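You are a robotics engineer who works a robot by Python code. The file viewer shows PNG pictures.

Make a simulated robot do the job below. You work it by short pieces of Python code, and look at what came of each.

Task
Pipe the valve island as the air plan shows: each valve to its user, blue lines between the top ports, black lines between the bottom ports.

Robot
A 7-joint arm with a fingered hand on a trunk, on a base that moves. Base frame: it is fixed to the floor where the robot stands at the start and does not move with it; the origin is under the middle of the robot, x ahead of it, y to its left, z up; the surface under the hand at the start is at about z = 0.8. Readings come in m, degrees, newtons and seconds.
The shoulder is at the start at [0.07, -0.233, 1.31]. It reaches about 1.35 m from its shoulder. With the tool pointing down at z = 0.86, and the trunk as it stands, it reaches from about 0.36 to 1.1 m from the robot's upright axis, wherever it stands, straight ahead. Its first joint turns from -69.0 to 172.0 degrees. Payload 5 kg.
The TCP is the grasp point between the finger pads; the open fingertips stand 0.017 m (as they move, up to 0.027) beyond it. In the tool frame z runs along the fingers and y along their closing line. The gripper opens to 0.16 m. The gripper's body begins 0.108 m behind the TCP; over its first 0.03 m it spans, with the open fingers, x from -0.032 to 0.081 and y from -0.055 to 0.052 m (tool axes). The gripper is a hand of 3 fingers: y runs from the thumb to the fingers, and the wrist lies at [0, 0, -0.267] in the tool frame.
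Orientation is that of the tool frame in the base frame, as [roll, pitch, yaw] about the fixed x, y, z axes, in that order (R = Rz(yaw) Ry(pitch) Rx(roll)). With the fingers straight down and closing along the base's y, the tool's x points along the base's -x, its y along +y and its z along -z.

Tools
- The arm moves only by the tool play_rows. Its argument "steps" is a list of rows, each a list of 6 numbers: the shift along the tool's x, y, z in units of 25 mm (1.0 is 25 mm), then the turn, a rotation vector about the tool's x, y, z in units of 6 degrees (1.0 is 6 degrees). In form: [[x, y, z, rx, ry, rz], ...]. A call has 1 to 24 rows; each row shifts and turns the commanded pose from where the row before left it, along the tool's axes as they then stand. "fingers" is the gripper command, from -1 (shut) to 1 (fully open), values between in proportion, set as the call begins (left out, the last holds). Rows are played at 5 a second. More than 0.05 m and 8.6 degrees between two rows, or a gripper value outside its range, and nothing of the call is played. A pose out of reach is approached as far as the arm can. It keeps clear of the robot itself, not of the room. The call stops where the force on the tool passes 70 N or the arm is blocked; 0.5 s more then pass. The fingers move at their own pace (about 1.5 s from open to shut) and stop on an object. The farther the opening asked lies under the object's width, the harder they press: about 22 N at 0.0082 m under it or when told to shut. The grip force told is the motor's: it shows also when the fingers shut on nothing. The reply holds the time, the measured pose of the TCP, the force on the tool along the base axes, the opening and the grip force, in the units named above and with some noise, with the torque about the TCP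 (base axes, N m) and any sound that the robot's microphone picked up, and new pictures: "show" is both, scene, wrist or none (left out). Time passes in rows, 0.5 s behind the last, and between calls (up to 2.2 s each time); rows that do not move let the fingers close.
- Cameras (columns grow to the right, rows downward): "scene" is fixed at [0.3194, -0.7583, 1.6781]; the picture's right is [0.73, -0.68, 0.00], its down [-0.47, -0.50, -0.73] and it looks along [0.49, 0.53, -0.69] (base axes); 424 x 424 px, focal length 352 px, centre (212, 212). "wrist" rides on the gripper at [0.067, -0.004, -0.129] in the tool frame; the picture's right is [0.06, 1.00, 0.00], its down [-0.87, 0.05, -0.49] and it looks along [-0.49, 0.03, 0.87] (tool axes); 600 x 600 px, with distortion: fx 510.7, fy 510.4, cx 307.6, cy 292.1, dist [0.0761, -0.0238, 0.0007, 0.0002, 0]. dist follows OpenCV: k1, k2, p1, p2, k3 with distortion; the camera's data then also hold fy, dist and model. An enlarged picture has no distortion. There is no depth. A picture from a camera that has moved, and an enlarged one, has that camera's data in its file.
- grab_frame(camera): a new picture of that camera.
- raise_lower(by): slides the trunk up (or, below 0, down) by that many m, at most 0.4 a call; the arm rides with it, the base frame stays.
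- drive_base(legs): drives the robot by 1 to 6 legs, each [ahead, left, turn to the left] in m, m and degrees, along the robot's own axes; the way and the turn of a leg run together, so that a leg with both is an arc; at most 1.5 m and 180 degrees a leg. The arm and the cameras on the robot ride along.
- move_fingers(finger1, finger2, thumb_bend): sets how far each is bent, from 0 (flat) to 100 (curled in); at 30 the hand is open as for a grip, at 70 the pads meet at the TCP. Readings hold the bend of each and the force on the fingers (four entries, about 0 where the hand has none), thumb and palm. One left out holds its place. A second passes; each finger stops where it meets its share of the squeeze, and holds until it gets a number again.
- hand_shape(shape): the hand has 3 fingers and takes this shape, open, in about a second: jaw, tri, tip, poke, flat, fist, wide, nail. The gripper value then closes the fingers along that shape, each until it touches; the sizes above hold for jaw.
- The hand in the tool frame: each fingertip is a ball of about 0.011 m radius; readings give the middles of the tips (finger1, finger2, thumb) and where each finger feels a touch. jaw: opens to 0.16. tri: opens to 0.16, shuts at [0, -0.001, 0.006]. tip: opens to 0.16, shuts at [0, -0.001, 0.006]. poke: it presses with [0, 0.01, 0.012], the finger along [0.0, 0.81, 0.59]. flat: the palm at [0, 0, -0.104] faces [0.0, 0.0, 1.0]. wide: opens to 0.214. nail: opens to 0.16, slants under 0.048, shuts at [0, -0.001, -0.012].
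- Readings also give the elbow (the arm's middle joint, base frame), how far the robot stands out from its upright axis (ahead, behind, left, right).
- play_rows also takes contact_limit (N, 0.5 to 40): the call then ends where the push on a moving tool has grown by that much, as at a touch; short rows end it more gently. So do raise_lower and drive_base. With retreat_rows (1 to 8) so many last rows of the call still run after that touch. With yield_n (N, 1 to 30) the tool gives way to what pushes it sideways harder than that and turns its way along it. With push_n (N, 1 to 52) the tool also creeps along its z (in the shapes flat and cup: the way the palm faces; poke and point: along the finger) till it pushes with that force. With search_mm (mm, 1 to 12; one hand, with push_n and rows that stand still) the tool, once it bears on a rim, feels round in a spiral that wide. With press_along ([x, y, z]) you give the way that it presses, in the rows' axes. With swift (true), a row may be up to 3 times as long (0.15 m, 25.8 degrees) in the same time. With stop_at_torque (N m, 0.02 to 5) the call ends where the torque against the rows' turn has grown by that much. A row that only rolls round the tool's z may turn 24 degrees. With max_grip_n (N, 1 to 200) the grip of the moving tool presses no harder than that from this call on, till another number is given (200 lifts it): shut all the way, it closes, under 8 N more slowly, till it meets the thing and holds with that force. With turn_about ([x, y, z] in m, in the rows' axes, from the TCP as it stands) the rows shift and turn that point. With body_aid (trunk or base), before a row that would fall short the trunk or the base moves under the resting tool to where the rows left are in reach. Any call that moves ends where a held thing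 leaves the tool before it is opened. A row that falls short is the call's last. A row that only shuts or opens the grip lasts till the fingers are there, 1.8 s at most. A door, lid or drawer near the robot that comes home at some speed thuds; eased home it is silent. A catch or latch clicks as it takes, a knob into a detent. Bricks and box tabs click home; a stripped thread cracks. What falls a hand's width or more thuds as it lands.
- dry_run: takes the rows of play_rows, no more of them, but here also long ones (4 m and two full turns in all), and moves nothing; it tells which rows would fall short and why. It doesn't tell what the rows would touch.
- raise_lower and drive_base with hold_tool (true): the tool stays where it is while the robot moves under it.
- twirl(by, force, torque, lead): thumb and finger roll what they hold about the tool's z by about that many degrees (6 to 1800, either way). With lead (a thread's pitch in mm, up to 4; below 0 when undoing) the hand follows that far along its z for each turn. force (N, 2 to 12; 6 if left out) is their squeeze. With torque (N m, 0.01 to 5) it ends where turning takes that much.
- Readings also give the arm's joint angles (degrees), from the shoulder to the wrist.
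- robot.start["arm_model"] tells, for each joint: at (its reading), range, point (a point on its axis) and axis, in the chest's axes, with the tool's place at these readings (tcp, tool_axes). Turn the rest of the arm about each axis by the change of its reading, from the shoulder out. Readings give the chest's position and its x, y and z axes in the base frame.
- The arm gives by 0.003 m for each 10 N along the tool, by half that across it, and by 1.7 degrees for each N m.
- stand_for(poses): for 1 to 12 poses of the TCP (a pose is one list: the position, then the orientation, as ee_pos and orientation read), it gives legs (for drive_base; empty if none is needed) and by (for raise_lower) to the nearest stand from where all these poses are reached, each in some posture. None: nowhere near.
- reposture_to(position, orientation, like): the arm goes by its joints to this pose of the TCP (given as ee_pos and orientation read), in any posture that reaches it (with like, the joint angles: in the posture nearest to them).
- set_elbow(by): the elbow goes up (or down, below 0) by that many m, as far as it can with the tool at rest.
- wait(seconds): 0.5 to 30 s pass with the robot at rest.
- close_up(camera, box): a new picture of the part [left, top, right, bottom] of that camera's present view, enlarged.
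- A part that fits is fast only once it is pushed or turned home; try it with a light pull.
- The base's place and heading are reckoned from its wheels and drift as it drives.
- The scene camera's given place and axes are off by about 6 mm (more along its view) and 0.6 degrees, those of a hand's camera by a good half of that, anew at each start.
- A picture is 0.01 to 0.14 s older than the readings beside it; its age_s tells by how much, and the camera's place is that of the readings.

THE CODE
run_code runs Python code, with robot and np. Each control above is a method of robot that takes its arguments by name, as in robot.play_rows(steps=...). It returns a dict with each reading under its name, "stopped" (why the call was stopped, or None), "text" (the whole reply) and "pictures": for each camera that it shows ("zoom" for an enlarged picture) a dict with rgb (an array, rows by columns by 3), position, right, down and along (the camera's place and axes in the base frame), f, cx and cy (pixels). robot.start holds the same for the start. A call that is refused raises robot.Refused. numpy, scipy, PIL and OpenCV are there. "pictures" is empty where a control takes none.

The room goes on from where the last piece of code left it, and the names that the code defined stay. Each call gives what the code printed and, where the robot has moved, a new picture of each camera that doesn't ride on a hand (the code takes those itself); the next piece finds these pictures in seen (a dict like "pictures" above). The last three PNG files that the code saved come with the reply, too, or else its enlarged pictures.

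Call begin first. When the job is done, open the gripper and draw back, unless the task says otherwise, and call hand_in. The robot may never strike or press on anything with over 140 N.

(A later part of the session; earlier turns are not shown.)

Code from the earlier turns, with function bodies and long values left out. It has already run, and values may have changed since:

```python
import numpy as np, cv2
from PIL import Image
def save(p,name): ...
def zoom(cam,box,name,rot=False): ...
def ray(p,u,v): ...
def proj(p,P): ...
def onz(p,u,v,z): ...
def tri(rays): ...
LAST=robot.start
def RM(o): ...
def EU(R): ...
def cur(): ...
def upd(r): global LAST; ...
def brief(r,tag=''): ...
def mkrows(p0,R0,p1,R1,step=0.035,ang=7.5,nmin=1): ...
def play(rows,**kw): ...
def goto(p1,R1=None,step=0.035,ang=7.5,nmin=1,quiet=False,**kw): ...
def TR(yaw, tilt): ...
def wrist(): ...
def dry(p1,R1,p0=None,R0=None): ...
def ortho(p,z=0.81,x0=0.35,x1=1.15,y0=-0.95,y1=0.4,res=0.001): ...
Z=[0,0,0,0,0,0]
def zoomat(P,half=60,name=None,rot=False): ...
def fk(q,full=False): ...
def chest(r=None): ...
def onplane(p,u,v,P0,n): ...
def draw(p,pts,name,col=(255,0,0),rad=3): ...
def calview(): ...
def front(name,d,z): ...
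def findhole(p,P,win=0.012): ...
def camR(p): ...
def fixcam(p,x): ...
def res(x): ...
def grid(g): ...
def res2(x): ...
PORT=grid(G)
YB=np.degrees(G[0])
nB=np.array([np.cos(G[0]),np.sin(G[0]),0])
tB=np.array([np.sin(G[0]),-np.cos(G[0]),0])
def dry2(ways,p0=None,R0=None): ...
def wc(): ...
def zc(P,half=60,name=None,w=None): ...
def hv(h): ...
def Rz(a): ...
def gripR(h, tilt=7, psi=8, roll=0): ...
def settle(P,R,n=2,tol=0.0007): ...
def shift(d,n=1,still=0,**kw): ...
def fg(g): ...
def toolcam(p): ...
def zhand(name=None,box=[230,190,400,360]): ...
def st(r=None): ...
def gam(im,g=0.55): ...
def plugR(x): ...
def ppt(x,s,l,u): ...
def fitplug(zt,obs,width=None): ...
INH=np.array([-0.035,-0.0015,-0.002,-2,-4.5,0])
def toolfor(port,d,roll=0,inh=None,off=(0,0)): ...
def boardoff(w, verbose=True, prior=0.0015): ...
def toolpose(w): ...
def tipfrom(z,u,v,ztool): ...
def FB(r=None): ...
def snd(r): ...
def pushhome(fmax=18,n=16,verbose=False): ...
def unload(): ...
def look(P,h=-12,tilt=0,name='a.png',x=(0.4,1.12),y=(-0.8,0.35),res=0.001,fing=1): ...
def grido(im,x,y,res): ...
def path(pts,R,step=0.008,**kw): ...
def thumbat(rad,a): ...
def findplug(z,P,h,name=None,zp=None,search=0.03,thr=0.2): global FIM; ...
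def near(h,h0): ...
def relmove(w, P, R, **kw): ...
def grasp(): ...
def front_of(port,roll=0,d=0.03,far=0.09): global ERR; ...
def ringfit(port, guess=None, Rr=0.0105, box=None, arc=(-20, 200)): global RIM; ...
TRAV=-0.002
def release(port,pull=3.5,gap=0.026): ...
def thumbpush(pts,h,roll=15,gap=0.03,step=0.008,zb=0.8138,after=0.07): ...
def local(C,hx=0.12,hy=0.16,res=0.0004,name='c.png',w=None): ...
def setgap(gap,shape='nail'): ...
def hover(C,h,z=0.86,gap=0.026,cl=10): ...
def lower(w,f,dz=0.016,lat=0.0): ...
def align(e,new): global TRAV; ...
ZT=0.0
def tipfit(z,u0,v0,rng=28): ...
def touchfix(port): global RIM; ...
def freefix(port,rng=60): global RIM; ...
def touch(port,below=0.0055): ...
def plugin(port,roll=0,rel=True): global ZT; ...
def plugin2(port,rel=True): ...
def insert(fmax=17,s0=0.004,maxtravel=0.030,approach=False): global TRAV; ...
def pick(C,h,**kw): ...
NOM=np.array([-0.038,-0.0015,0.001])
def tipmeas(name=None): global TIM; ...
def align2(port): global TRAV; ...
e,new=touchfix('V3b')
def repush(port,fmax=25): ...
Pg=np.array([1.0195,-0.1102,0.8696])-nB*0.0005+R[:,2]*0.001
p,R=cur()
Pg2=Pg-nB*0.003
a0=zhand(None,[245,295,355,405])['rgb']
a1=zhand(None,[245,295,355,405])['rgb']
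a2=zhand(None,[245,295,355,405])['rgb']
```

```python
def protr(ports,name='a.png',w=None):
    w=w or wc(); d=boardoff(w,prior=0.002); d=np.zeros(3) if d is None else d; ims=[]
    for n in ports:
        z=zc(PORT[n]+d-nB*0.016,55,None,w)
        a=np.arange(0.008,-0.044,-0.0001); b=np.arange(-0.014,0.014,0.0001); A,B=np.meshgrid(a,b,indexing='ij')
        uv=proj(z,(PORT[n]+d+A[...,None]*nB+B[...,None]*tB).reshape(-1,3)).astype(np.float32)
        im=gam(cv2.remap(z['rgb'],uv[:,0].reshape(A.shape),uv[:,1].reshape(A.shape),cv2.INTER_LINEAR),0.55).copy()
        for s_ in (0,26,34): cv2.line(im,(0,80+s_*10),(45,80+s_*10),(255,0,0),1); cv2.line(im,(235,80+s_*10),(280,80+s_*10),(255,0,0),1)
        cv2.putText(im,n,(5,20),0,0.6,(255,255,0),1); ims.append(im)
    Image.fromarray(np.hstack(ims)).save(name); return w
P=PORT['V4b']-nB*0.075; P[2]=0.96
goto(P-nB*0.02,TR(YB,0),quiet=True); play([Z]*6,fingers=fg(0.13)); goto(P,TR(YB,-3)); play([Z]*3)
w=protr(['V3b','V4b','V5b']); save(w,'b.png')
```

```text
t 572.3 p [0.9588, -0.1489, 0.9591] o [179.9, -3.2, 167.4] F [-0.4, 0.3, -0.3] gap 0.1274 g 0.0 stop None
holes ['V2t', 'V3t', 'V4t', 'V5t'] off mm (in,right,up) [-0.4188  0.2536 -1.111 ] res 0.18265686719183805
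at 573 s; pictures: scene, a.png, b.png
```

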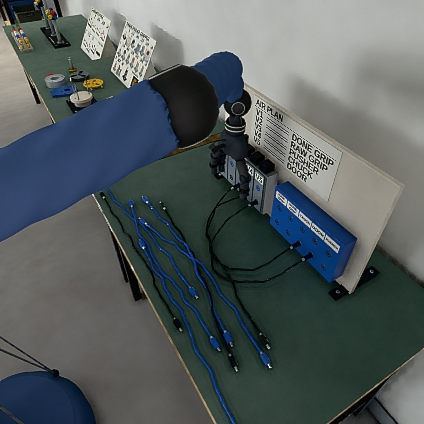

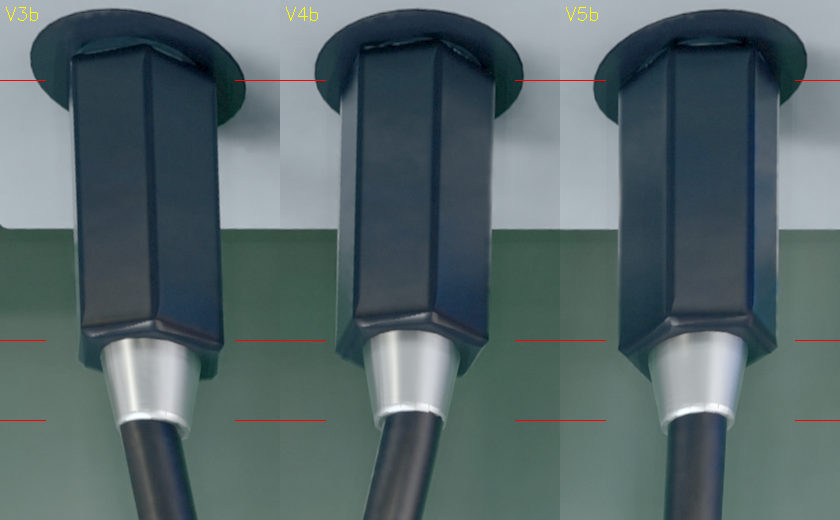

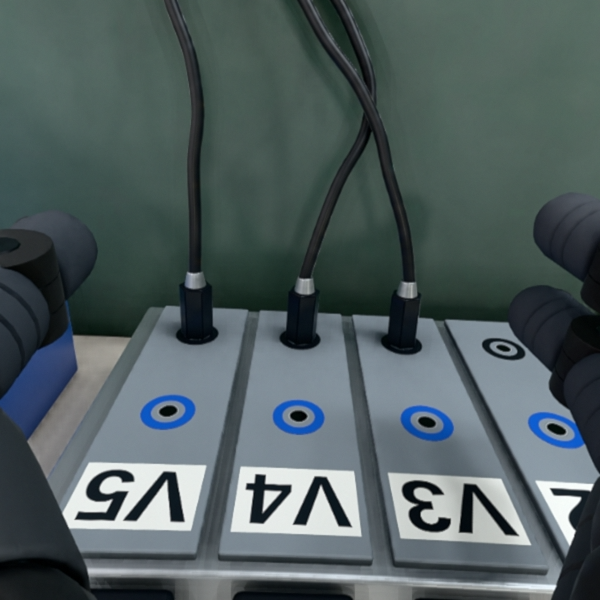

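```python
goto([0.86,-0.25,1.02],TR(-12,0),quiet=True)
w=look([0.66,-0.47,1.02],-12,-5,None); local([0.68,-0.5],0.2,0.25,0.0005,w=w); print(LAST['joint angles'])
```

```text
t 577.6 p [0.6608, -0.4702, 1.0171] o [179.9, -5.3, 168.3] F [0.3, 0.4, 0.4] gap 0.1591 g 0.0 stop None
[125.0, 59.4, -129.7, 109.3, -79.2, 17.3, 56.4]
at 579 s; pictures: scene, c.png
```

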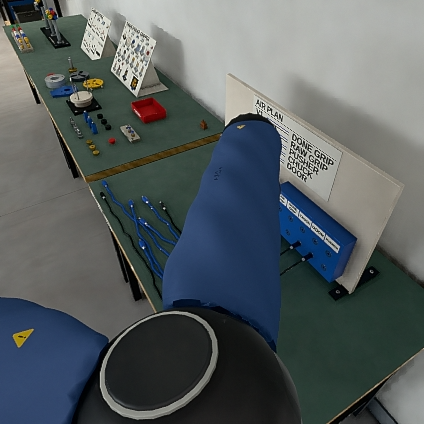

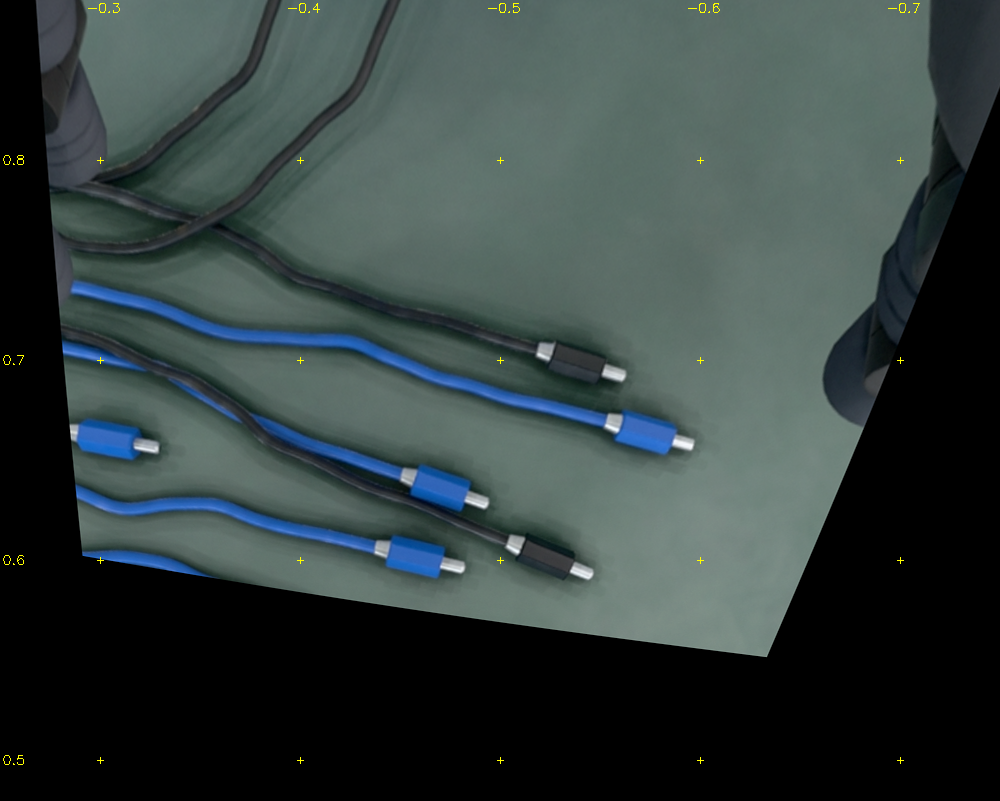

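```python
thumbpush([(0.696,-0.497),(0.698,-0.520),(0.700,-0.541),(0.73,-0.545),(0.76,-0.543)],-30,roll=18)
w=look([0.72,-0.52,0.96],-20,0,None); local([0.74,-0.53],w=w)
```

```text
ball z 0.8138566320116906 [0.1, 0.1, 0.0, 0.1, 0.0, 0.1] [0.4121 0.0126 0.4   ]
p [0.7734, -0.5213, 0.8295] o [161.8, 0.0, 149.6] F [-0.5, 0.7, 1.0] g 0.2 ff [0.0, 0.0, 0.0, 0.1, 0.3, 0.0] tips [[0.0147, 0.0263, 0.0054], [-0.0145, 0.0259, 0.0057], [-0.0004, -0.0269, 0.0055]] touch None stop None
 t 595.3 p [0.7209, -0.522, 0.9606] o [179.6, 0.2, 159.9] F [0.0, 0.2, 0.0] gap 0.1359 g 0.1 stop None
at 596 s; pictures: scene, c.png
```

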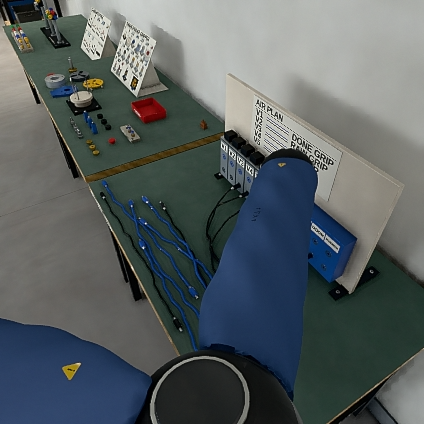

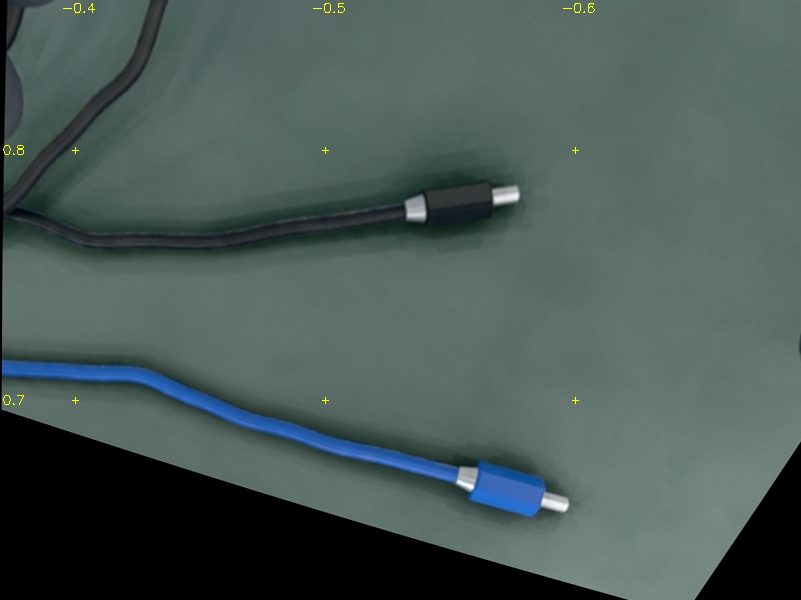

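```python
def plugin(port,roll=0,rel=True):
    global ZT
    ZT=0.001; INH[:3]=NOM; front_of(port,roll=roll)
    if ERR is None or np.linalg.norm(ERR-0.03*nB)>0.007: print('check view'); return False
    return plugin2(port,rel)
def plugin2(port,rel=True):
    t=touch(port)
    if t is None: return False
    if np.linalg.norm(t[1]-NOM)>0.0055: print('odd tip'); return False
    timg=RIM.copy(); align(*t); play([Z]*2)
    if not align2(port): return False
    Image.fromarray(np.hstack([timg,RIM])).save('c.png')
    ok=insert(fmax=20); print('ok',ok)
    if ok and rel: release(port,pull=2.5)
    return ok
INH[3]=-2; INH[4]=-5.5
if pick([0.779,-0.553],-82):
    r=shift([0,0,0.04],2)
    plugin('U5b',14)
```

```text
plug (array([ 0.7835, -0.5772,  0.808 ]), np.float64(-80.34321888533572)) [105.3, 55.4, -124.2, 91.8, -70.5, 2.9, 114.1]
fine [-0.0835  1.4492  0.    ] 0.2856672404544156
p [0.7748, -0.5399, 0.8008] o [-179.9, 5.2, 102.7] F [0.39, -0.06, 2.93] g 0.0 ff [3.8, 0.1, 0.1, 0.0, 0.0, 0.0] tips [[0.0154, 0.0245, -0.0126], [-0.0145, 0.023, -0.0122], [-0.0004, -0.0247, -0.0137]] touch [[0.0211, 0.0168, -0.0006], None, None] stop None
p [0.7746, -0.5397, 0.8005] o [-179.6, 5.4, 102.6] F [0.36, 0.49, 3.75] g 4.9 ff [2.2, 3.3, 0.0, 0.0, 6.5, 0.1] tips [[0.0146, 0.0076, -0.0104], [-0.0153, 0.0141, -0.0108], [0.0, -0.0179, -0.0128]] touch [[0.0183, 0.0041, -0.0011], [-0.0153, 0.0069, -0.0067], [0.0002, -0.0093, -0.0085]] stop None
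p [0.7749, -0.5404, 0.8346] o [-179.6, 5.3, 102.5] F [-0.38, -0.19, -0.41] g 22.4 ff [0.0, 11.2, 0.0, 0.0, 21.3, 0.0] tips [[0.0147, 0.0053, -0.0102], [-0.0145, 0.0139, -0.0112], [-0.0001, -0.015, -0.013]] touch [None, [-0.0168, 0.0062, -0.0041], [-0.0025, -0.0066, -0.0057]] stop None
held True
tip [-0.0375 -0.0003  0.001 ] 2.05
tip [-0.0377 -0.0004  0.001 ] 2.19
p [0.889, -0.5163, 0.8713] o [166.2, 5.9, 168.4] F [-0.21, 0.74, -0.14] g 21.5 ff [0.1, 12.6, 0.0, 0.1, 22.9, 0.0] tips [[0.0145, 0.0065, -0.0092], [-0.0145, 0.0139, -0.0112], [-0.0001, -0.015, -0.013]] touch [None, [-0.0159, 0.006, -0.0037], [-0.0028, -0.0062, -0.006]] stop None
holes ['U5b'] off mm (in,right,up) [-0.4859 -1.5154 -0.0995] res 0.0053885306182337445
in,right,up [29.495  -1.9976 -0.6208]
[101.8, 53.3, -121.6, 77.7, -56.2, 18.4, 39.0]
touch at -0.001 [0.7, -0.3, 0.3, 1.5, 2.8] [-2.9197 -0.0601  0.08  ] 21.8
ring off [-1.2052  1.0852 -0.3225] q 0.027 tipfit 2.95 -4 -2 tip now [-0.0387 -0.0006  0.0025] right,up 0.41 7.67
free: q 0.03 tipfit 3.2 1 -1 tip [-0.0387 -0.0006  0.0026] in,right,up [ 2.01 -0.11  0.19]
-0.5/0.0(-1,-0) 1.0/0.1(-0,-0) 2.1/1.5(-0,-0) 3.4/2.5(-0,-0) 4.5/4.1(0,-0) 6.0/4.1(-1,-0) 6.9/6.6(-1,-1) 7.8/9.1(-0,-1) 8.9/11.0(-0,-1) 10.6/9.9(-1,-2) 11.6/12.3(-1,-2) 12.8/13.4(-1,-1)* 12.8/19.7(-1,-0) 13.9/21.5(-0,-0) ['heard: snap']
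p [0.9299, -0.5226, 0.8702] o [166.3, 6.0, 168.1] F [-20.93, 5.06, -0.29] g 21.8 ff [0.1, 14.4, 0.1, 0.0, 25.2, 0.1] tips [[0.0152, 0.0088, -0.0096], [-0.0145, 0.0139, -0.0112], [-0.0001, -0.015, -0.013]] touch [None, [-0.0172, 0.006, -0.0045], [-0.0026, -0.0066, -0.0061]] stop None
ok True
pull [-7.5, -3.4, 0.8, 4.5] []
unloaded [-1.2785 -1.3591 -0.77  ]
open [-0.3183 -0.1456 -0.12  ] [0.0, 0.0, 0.1, 0.1, 0.0, 0.0]
at 652 s; pictures: scene, c.png, a.png, b.png
```

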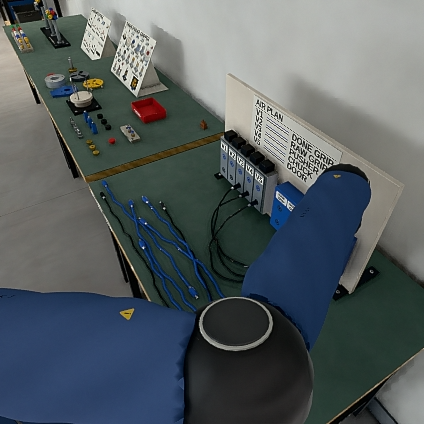

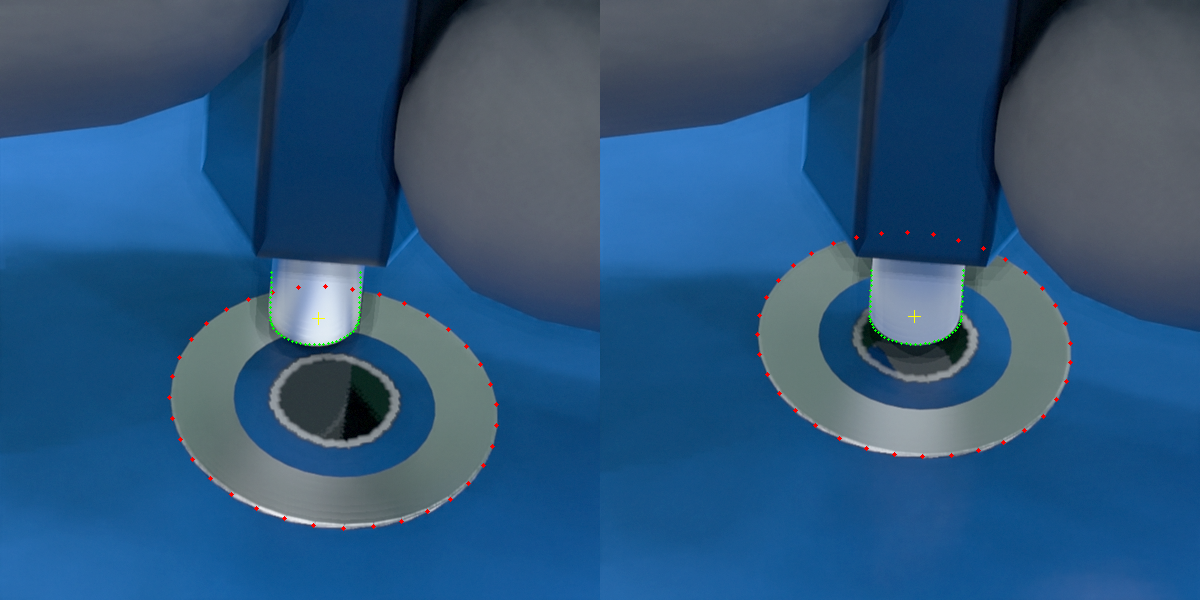

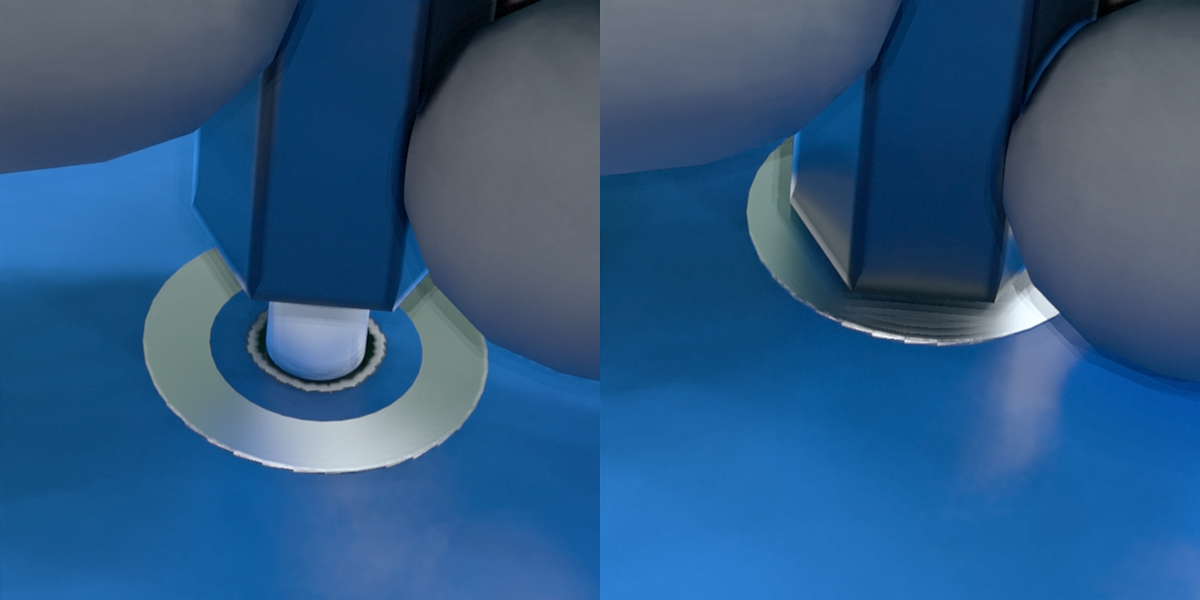

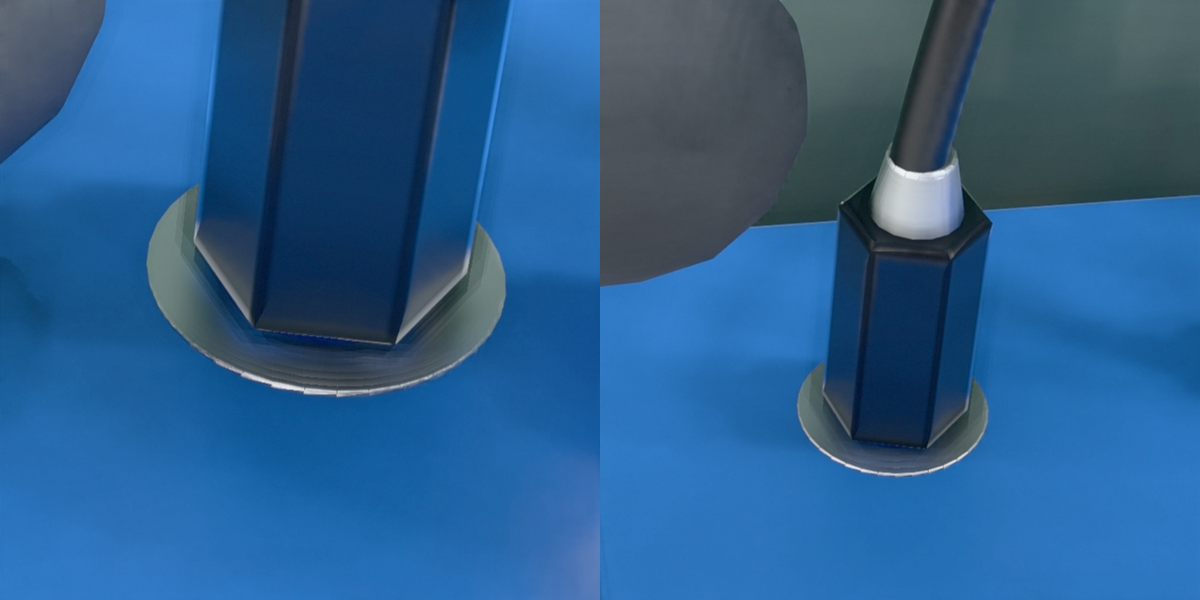

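```python
goto([0.78,-0.48,0.97],TR(-30,0),quiet=True)
w,f=hover([0.602,-0.524],-110); local([0.60,-0.53],0.1,0.12,0.0003,w=w)
```

```text
plug (array([ 0.5919, -0.5455,  0.808 ]), np.float64(-111.46018131147616)) [108.6, 67.5, -125.7, 115.0, -74.8, -3.8, 152.1]
at 658 s; pictures: scene, a.png, c.png
```

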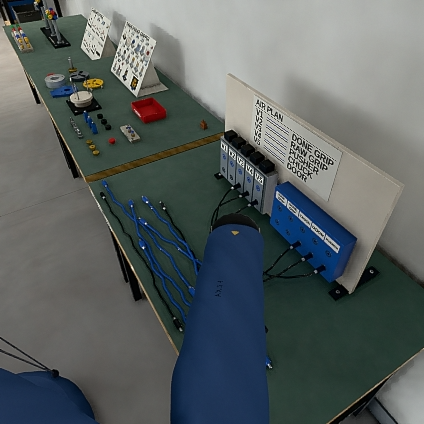

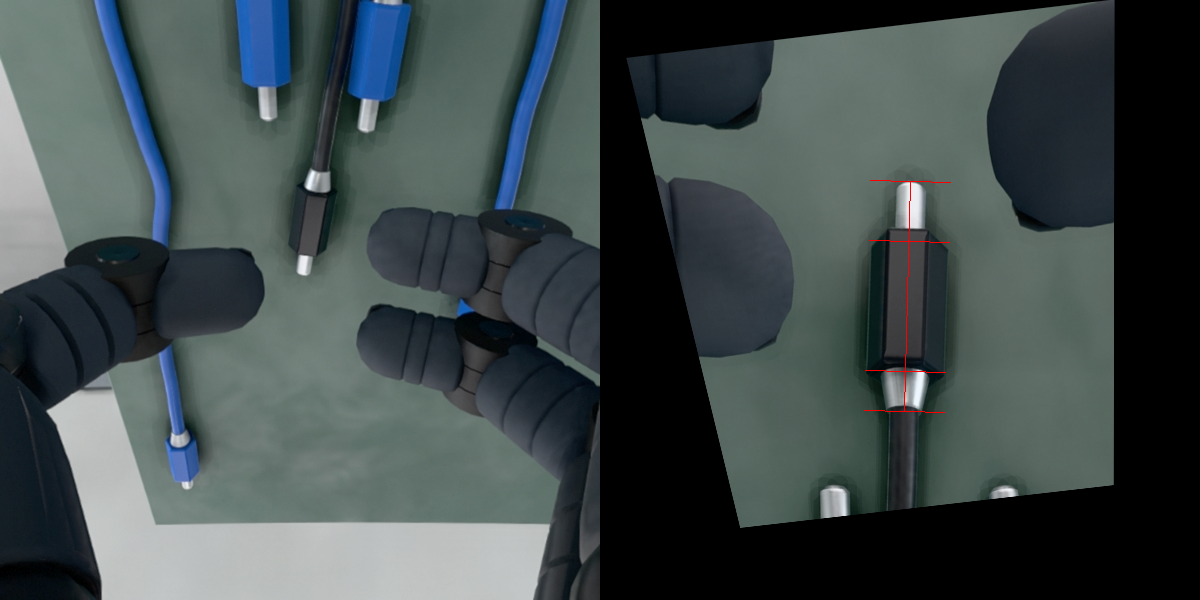

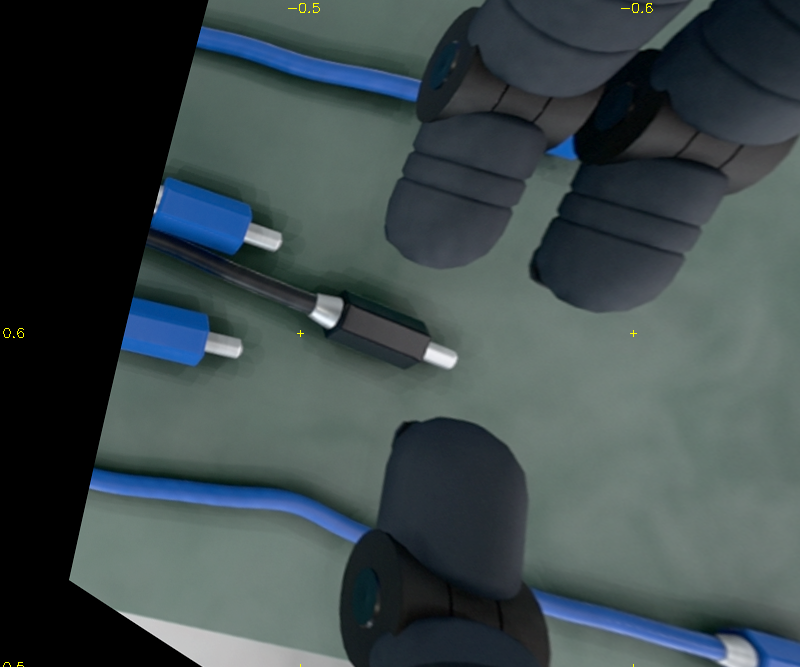

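```python
SM=0.030
w=lower(w,f); held=False
if w is not None and LAST['ee_pos'][2]<0.802:
    grasp(); held=LAST['finger forces'][1]>1 and LAST['finger forces'][4]>2
if held:
    r=shift([0,0,0.05],3)
    goto([0.70,-0.46,0.90],gripR(-75,5,3),step=0.02,ang=6,quiet=True); st()
    goto([0.80,-0.38,0.90],gripR(-30,5,3),step=0.02,ang=6,quiet=True); st()
```

```text
fine [-1.4198 -1.3933  0.    ] 0.8104843954569105
p [0.6054, -0.5147, 0.8001] o [179.9, 4.9, 71.4] F [-0.26, -0.78, 2.8] g 0.0 ff [3.6, 0.0, 0.0, 0.0, 0.1, 0.1] tips [[0.0153, 0.0229, -0.0122], [-0.0141, 0.024, -0.0119], [0.0001, -0.0244, -0.0128]] touch [[0.0215, 0.0173, -0.0014], None, None] stop None
p [0.6048, -0.5136, 0.8005] o [179.9, 5.0, 71.4] F [0.52, -0.01, 3.58] g 4.9 ff [3.1, 2.8, 0.0, 0.2, 5.8, 0.1] tips [[0.0159, 0.0075, -0.0119], [-0.0149, 0.015, -0.0108], [0.0001, -0.0184, -0.0125]] touch [[0.0182, 0.0047, -0.0017], [-0.0151, 0.0068, -0.0072], [0.0008, -0.0092, -0.0074]] stop None
p [0.605, -0.5124, 0.8363] o [-180.0, 5.0, 71.5] F [0.12, -0.09, 0.27] g 10.3 ff [0.1, 5.7, 0.0, 0.0, 11.7, 0.0] tips [[0.0149, 0.0065, -0.01], [-0.0147, 0.0129, -0.0107], [0.0002, -0.0151, -0.0128]] touch [None, [-0.0185, 0.0057, -0.0047], [-0.0009, -0.0074, -0.0073]] stop None
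p [0.7003, -0.4621, 0.901] o [-179.3, 4.8, 108.1] F [-0.1, -0.5, -0.4] g 9.9 ff [0.0, 10.6, 0.1, 0.0, 20.0, 0.1] tips [[0.0149, 0.0065, -0.01], [-0.0147, 0.0129, -0.0107], [0.0002, -0.0151, -0.0128]] touch [None, [-0.0192, 0.0065, -0.0031], [-0.0029, -0.0071, -0.0047]] stop None
p [0.7986, -0.3773, 0.9] o [-179.6, 5.4, 152.7] F [0.0, 0.9, 0.8] g 9.7 ff [0.0, 12.1, 0.0, 0.0, 23.0, 0.0] tips [[0.0148, 0.0056, -0.0083], [-0.0156, 0.0126, -0.0097], [0.0002, -0.0151, -0.0128]] touch [None, [-0.0186, 0.006, -0.0031], [-0.0024, -0.0073, -0.0045]] stop None
at 676 s; pictures: scene, b.png, c.png
```

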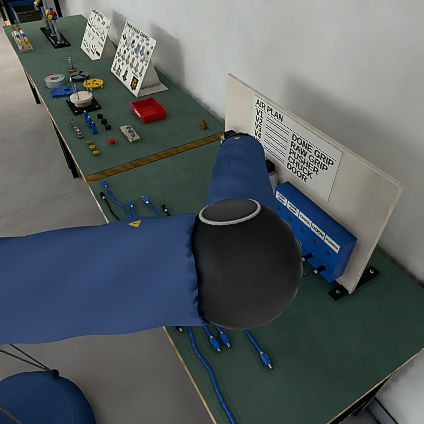

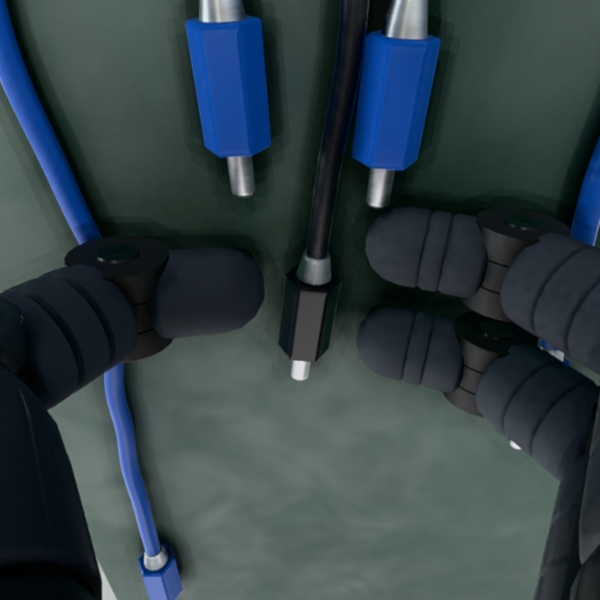

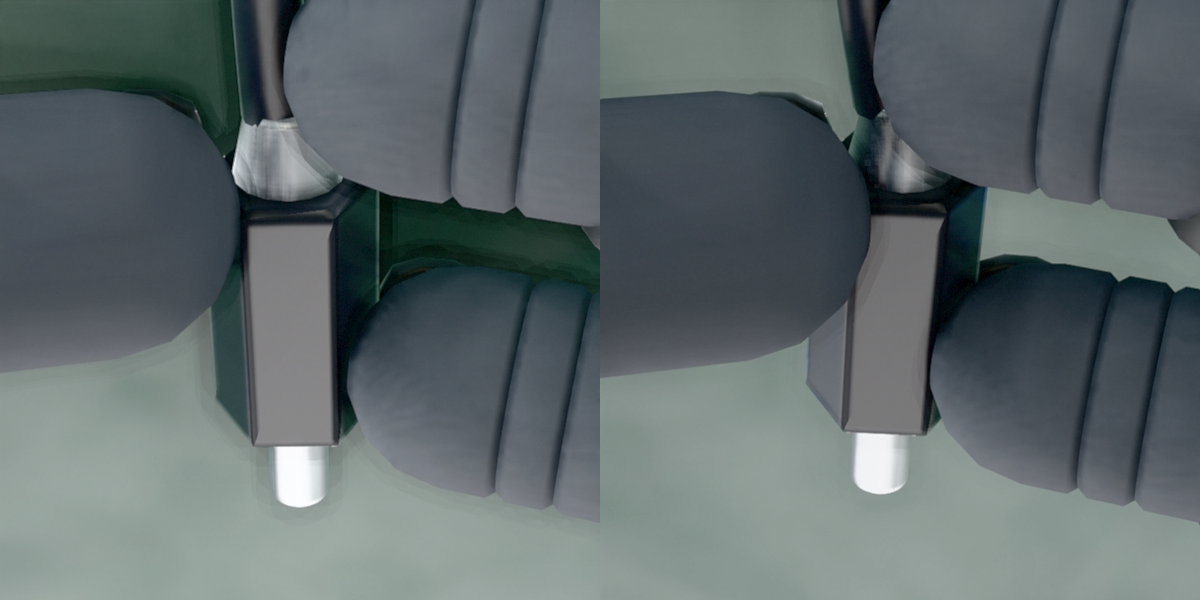

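```python
SM=0.0308
plugin('U2b',-12)
```

```text
tip [-0.036  -0.0004  0.001 ] 2.42
tip [-0.0362 -0.0006  0.001 ] 2.13
p [0.9223, -0.3643, 0.8709] o [-167.7, 5.0, 171.3] F [0.05, 0.42, -0.38] g 9.8 ff [0.1, 8.0, 0.0, 0.0, 16.3, 0.0] tips [[0.0154, 0.0062, -0.0095], [-0.0154, 0.013, -0.0108], [0.0002, -0.0151, -0.0128]] touch [None, [-0.0184, 0.0057, -0.0043], [-0.0024, -0.0072, -0.0061]] stop None
holes ['U1b', 'U2b'] off mm (in,right,up) [ 0.1056  0.1711 -1.4648] res 0.0728341036736424
in,right,up [30.0856  0.4082  0.2722]
[103.3, 29.3, -128.3, 76.7, -68.9, 7.0, 55.7]
touch at 0.0 [0.6, 0.3, 0.2, 0.1, 0.2, 1.9, 'g21'] [-2.5359  0.2452 -0.25  ] 21.4
ring off [-1.0611 -0.9674 -0.679 ] q 0.02 tipfit 3.22 -22 -14 tip now [-0.0366 -0.0021  0.0029] right,up -1.01 6.0
free: q 0.005 tipfit 3.35 -2 4 tip [-0.0366 -0.0022  0.0025] in,right,up [ 2.21 -0.04 -0.56]
-0.8/0.2(0,-0) 0.8/0.1(-0,-0) 1.7/2.3(1,-1) 2.8/4.0(1,0) 4.5/3.2(1,0) 5.6/5.1(-1,-2) 6.4/8.1(0,-0) 7.1/11.4(1,0) 9.0/9.4(1,0) 10.7/8.9(2,-1)* 12.0/9.7(2,-2) 12.0/15.8(1,-2) 12.7/19.3(2,-0) 12.7/25.7(1,-1) ['heard: snap']
p [0.9639, -0.3729, 0.8704] o [-167.7, 5.0, 171.1] F [-25.28, 4.48, -1.24] g 22.7 ff [0.0, 13.8, 0.0, 0.0, 27.9, 0.1] tips [[0.0154, 0.0058, -0.0088], [-0.0145, 0.0122, -0.0114], [0.0006, -0.0147, -0.0124]] touch [None, [-0.0184, 0.0061, -0.0042], [-0.0032, -0.007, -0.0054]] stop None
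ok True
pull [-6.9, -1.7, 1.5, 2.0, 5.6] []
unloaded [ 1.9113  0.7402 -0.3   ]
open [ 0.5473  0.1162 -0.16  ] [0.0, 0.0, 0.0, 0.1, 0.0, 0.1]
at 712 s; pictures: scene, c.png, a.png, b.png
```

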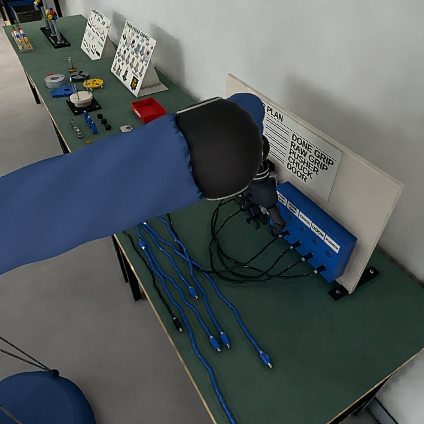

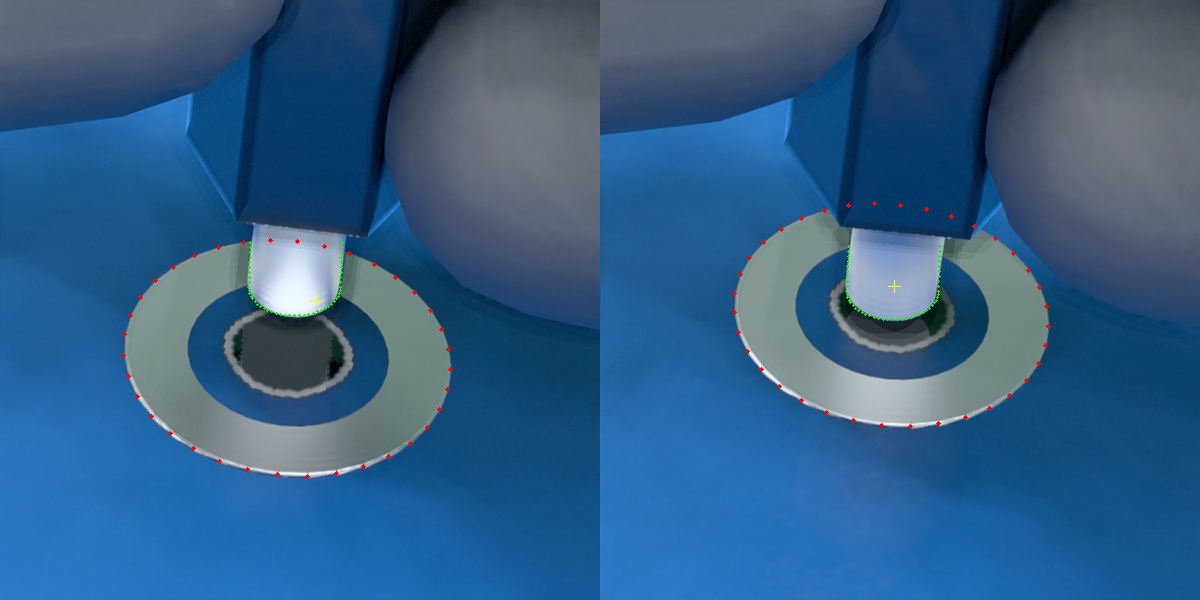

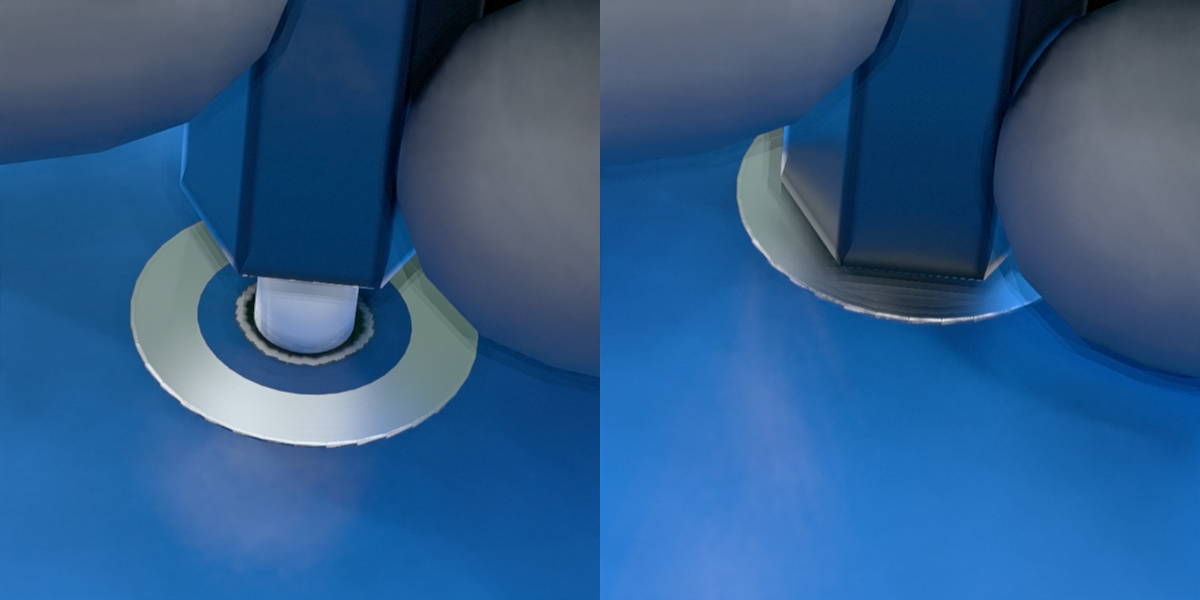

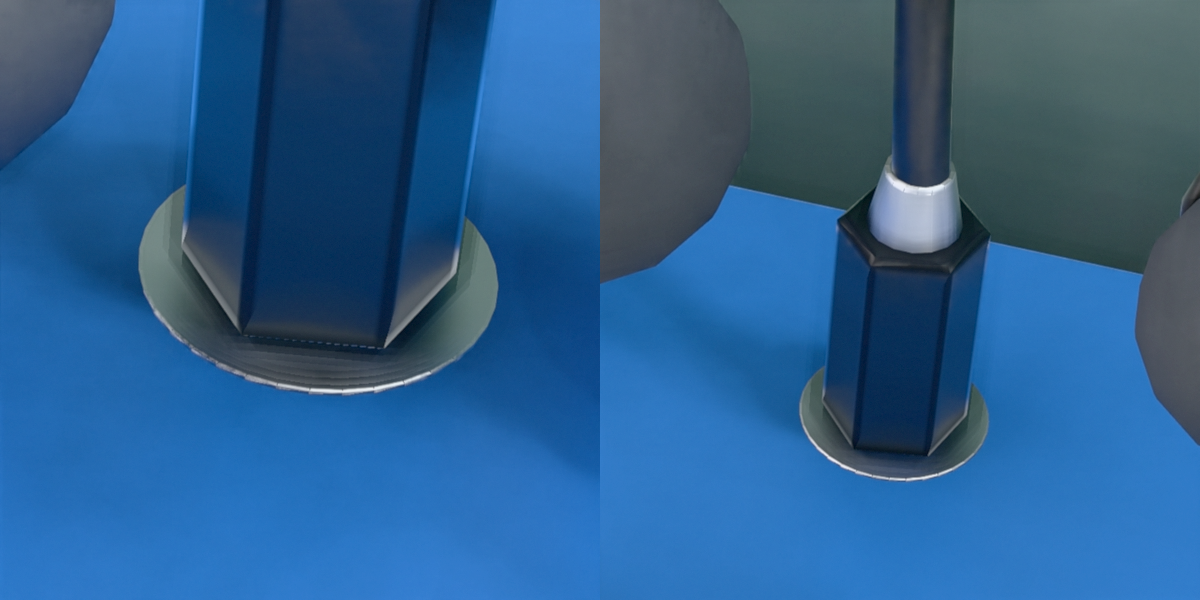

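```python
goto([0.82,-0.3,1.02],TR(-12,0),quiet=True)
w=look([0.66,-0.25,1.17],-12,-12,'a.png',y=(-0.7,0.2))
w=look([0.70,0.16,1.1],-12,-14,None); local([0.78,0.14],0.2,0.28,0.0005,w=w)
```

```text
t 716.8 p [0.6633, -0.2477, 1.1704] o [-180.0, -12.0, 168.0] F [-0.1, 1.0, -1.3] gap 0.1594 g 0.1 stop None
 t 721.5 p [0.6978, 0.1599, 1.0984] o [-179.9, -13.9, 168.2] F [0.3, 0.2, -0.5] gap 0.1594 g 0.0 stop None
at 722 s; pictures: scene, a.png, c.png
```

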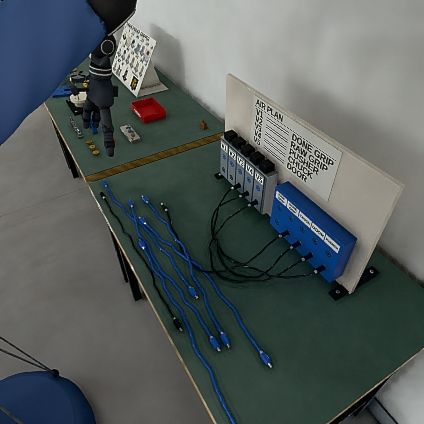

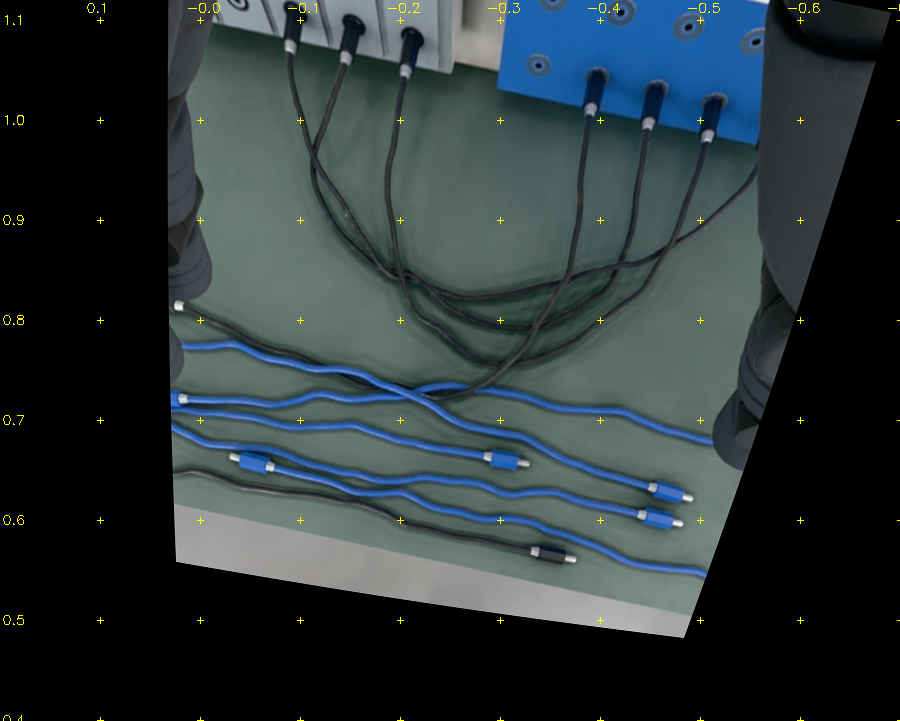

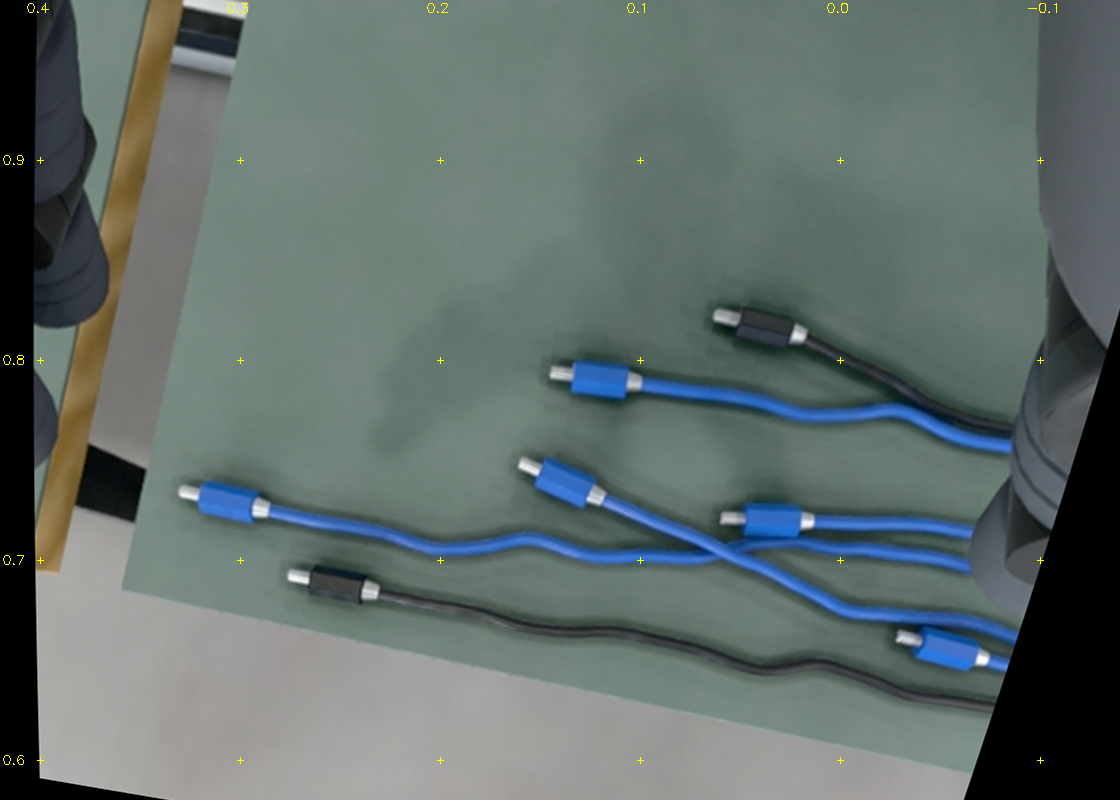

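```python
goto([0.70,0.28,0.95],TR(-12,0),quiet=True)
thumbpush([(0.703,0.303),(0.73,0.300),(0.762,0.291)],-12,roll=18)
goto([0.72,0.26,0.95],TR(30,0),quiet=True)
w,f=hover([0.688,0.252],80); local([0.72,0.25],0.1,0.12,0.0003,w=w)
```

```text
ball z 0.8131420422083155 [0.0, 0.0, 0.0, 0.2, 1.0, 0.1] [-0.5437  0.3231  0.3   ]
p [0.7655, 0.3139, 0.8264] o [161.9, -0.1, 168.0] F [0.4, -0.1, 0.3] g 0.0 ff [0.1, 0.1, 0.0, 0.0, 0.7, 0.0] tips [[0.015, 0.0249, 0.0061], [-0.0149, 0.0248, 0.0066], [-0.0002, -0.0263, 0.0055]] touch [None, None, [-0.0027, -0.0306, 0.0169]] stop None
plug (array([0.6948, 0.2756, 0.808 ]), np.float64(78.07321704268293)) [109.6, -7.1, -127.0, 94.4, -44.6, 14.5, 19.2]
at 748 s; pictures: scene, a.png, c.png
```

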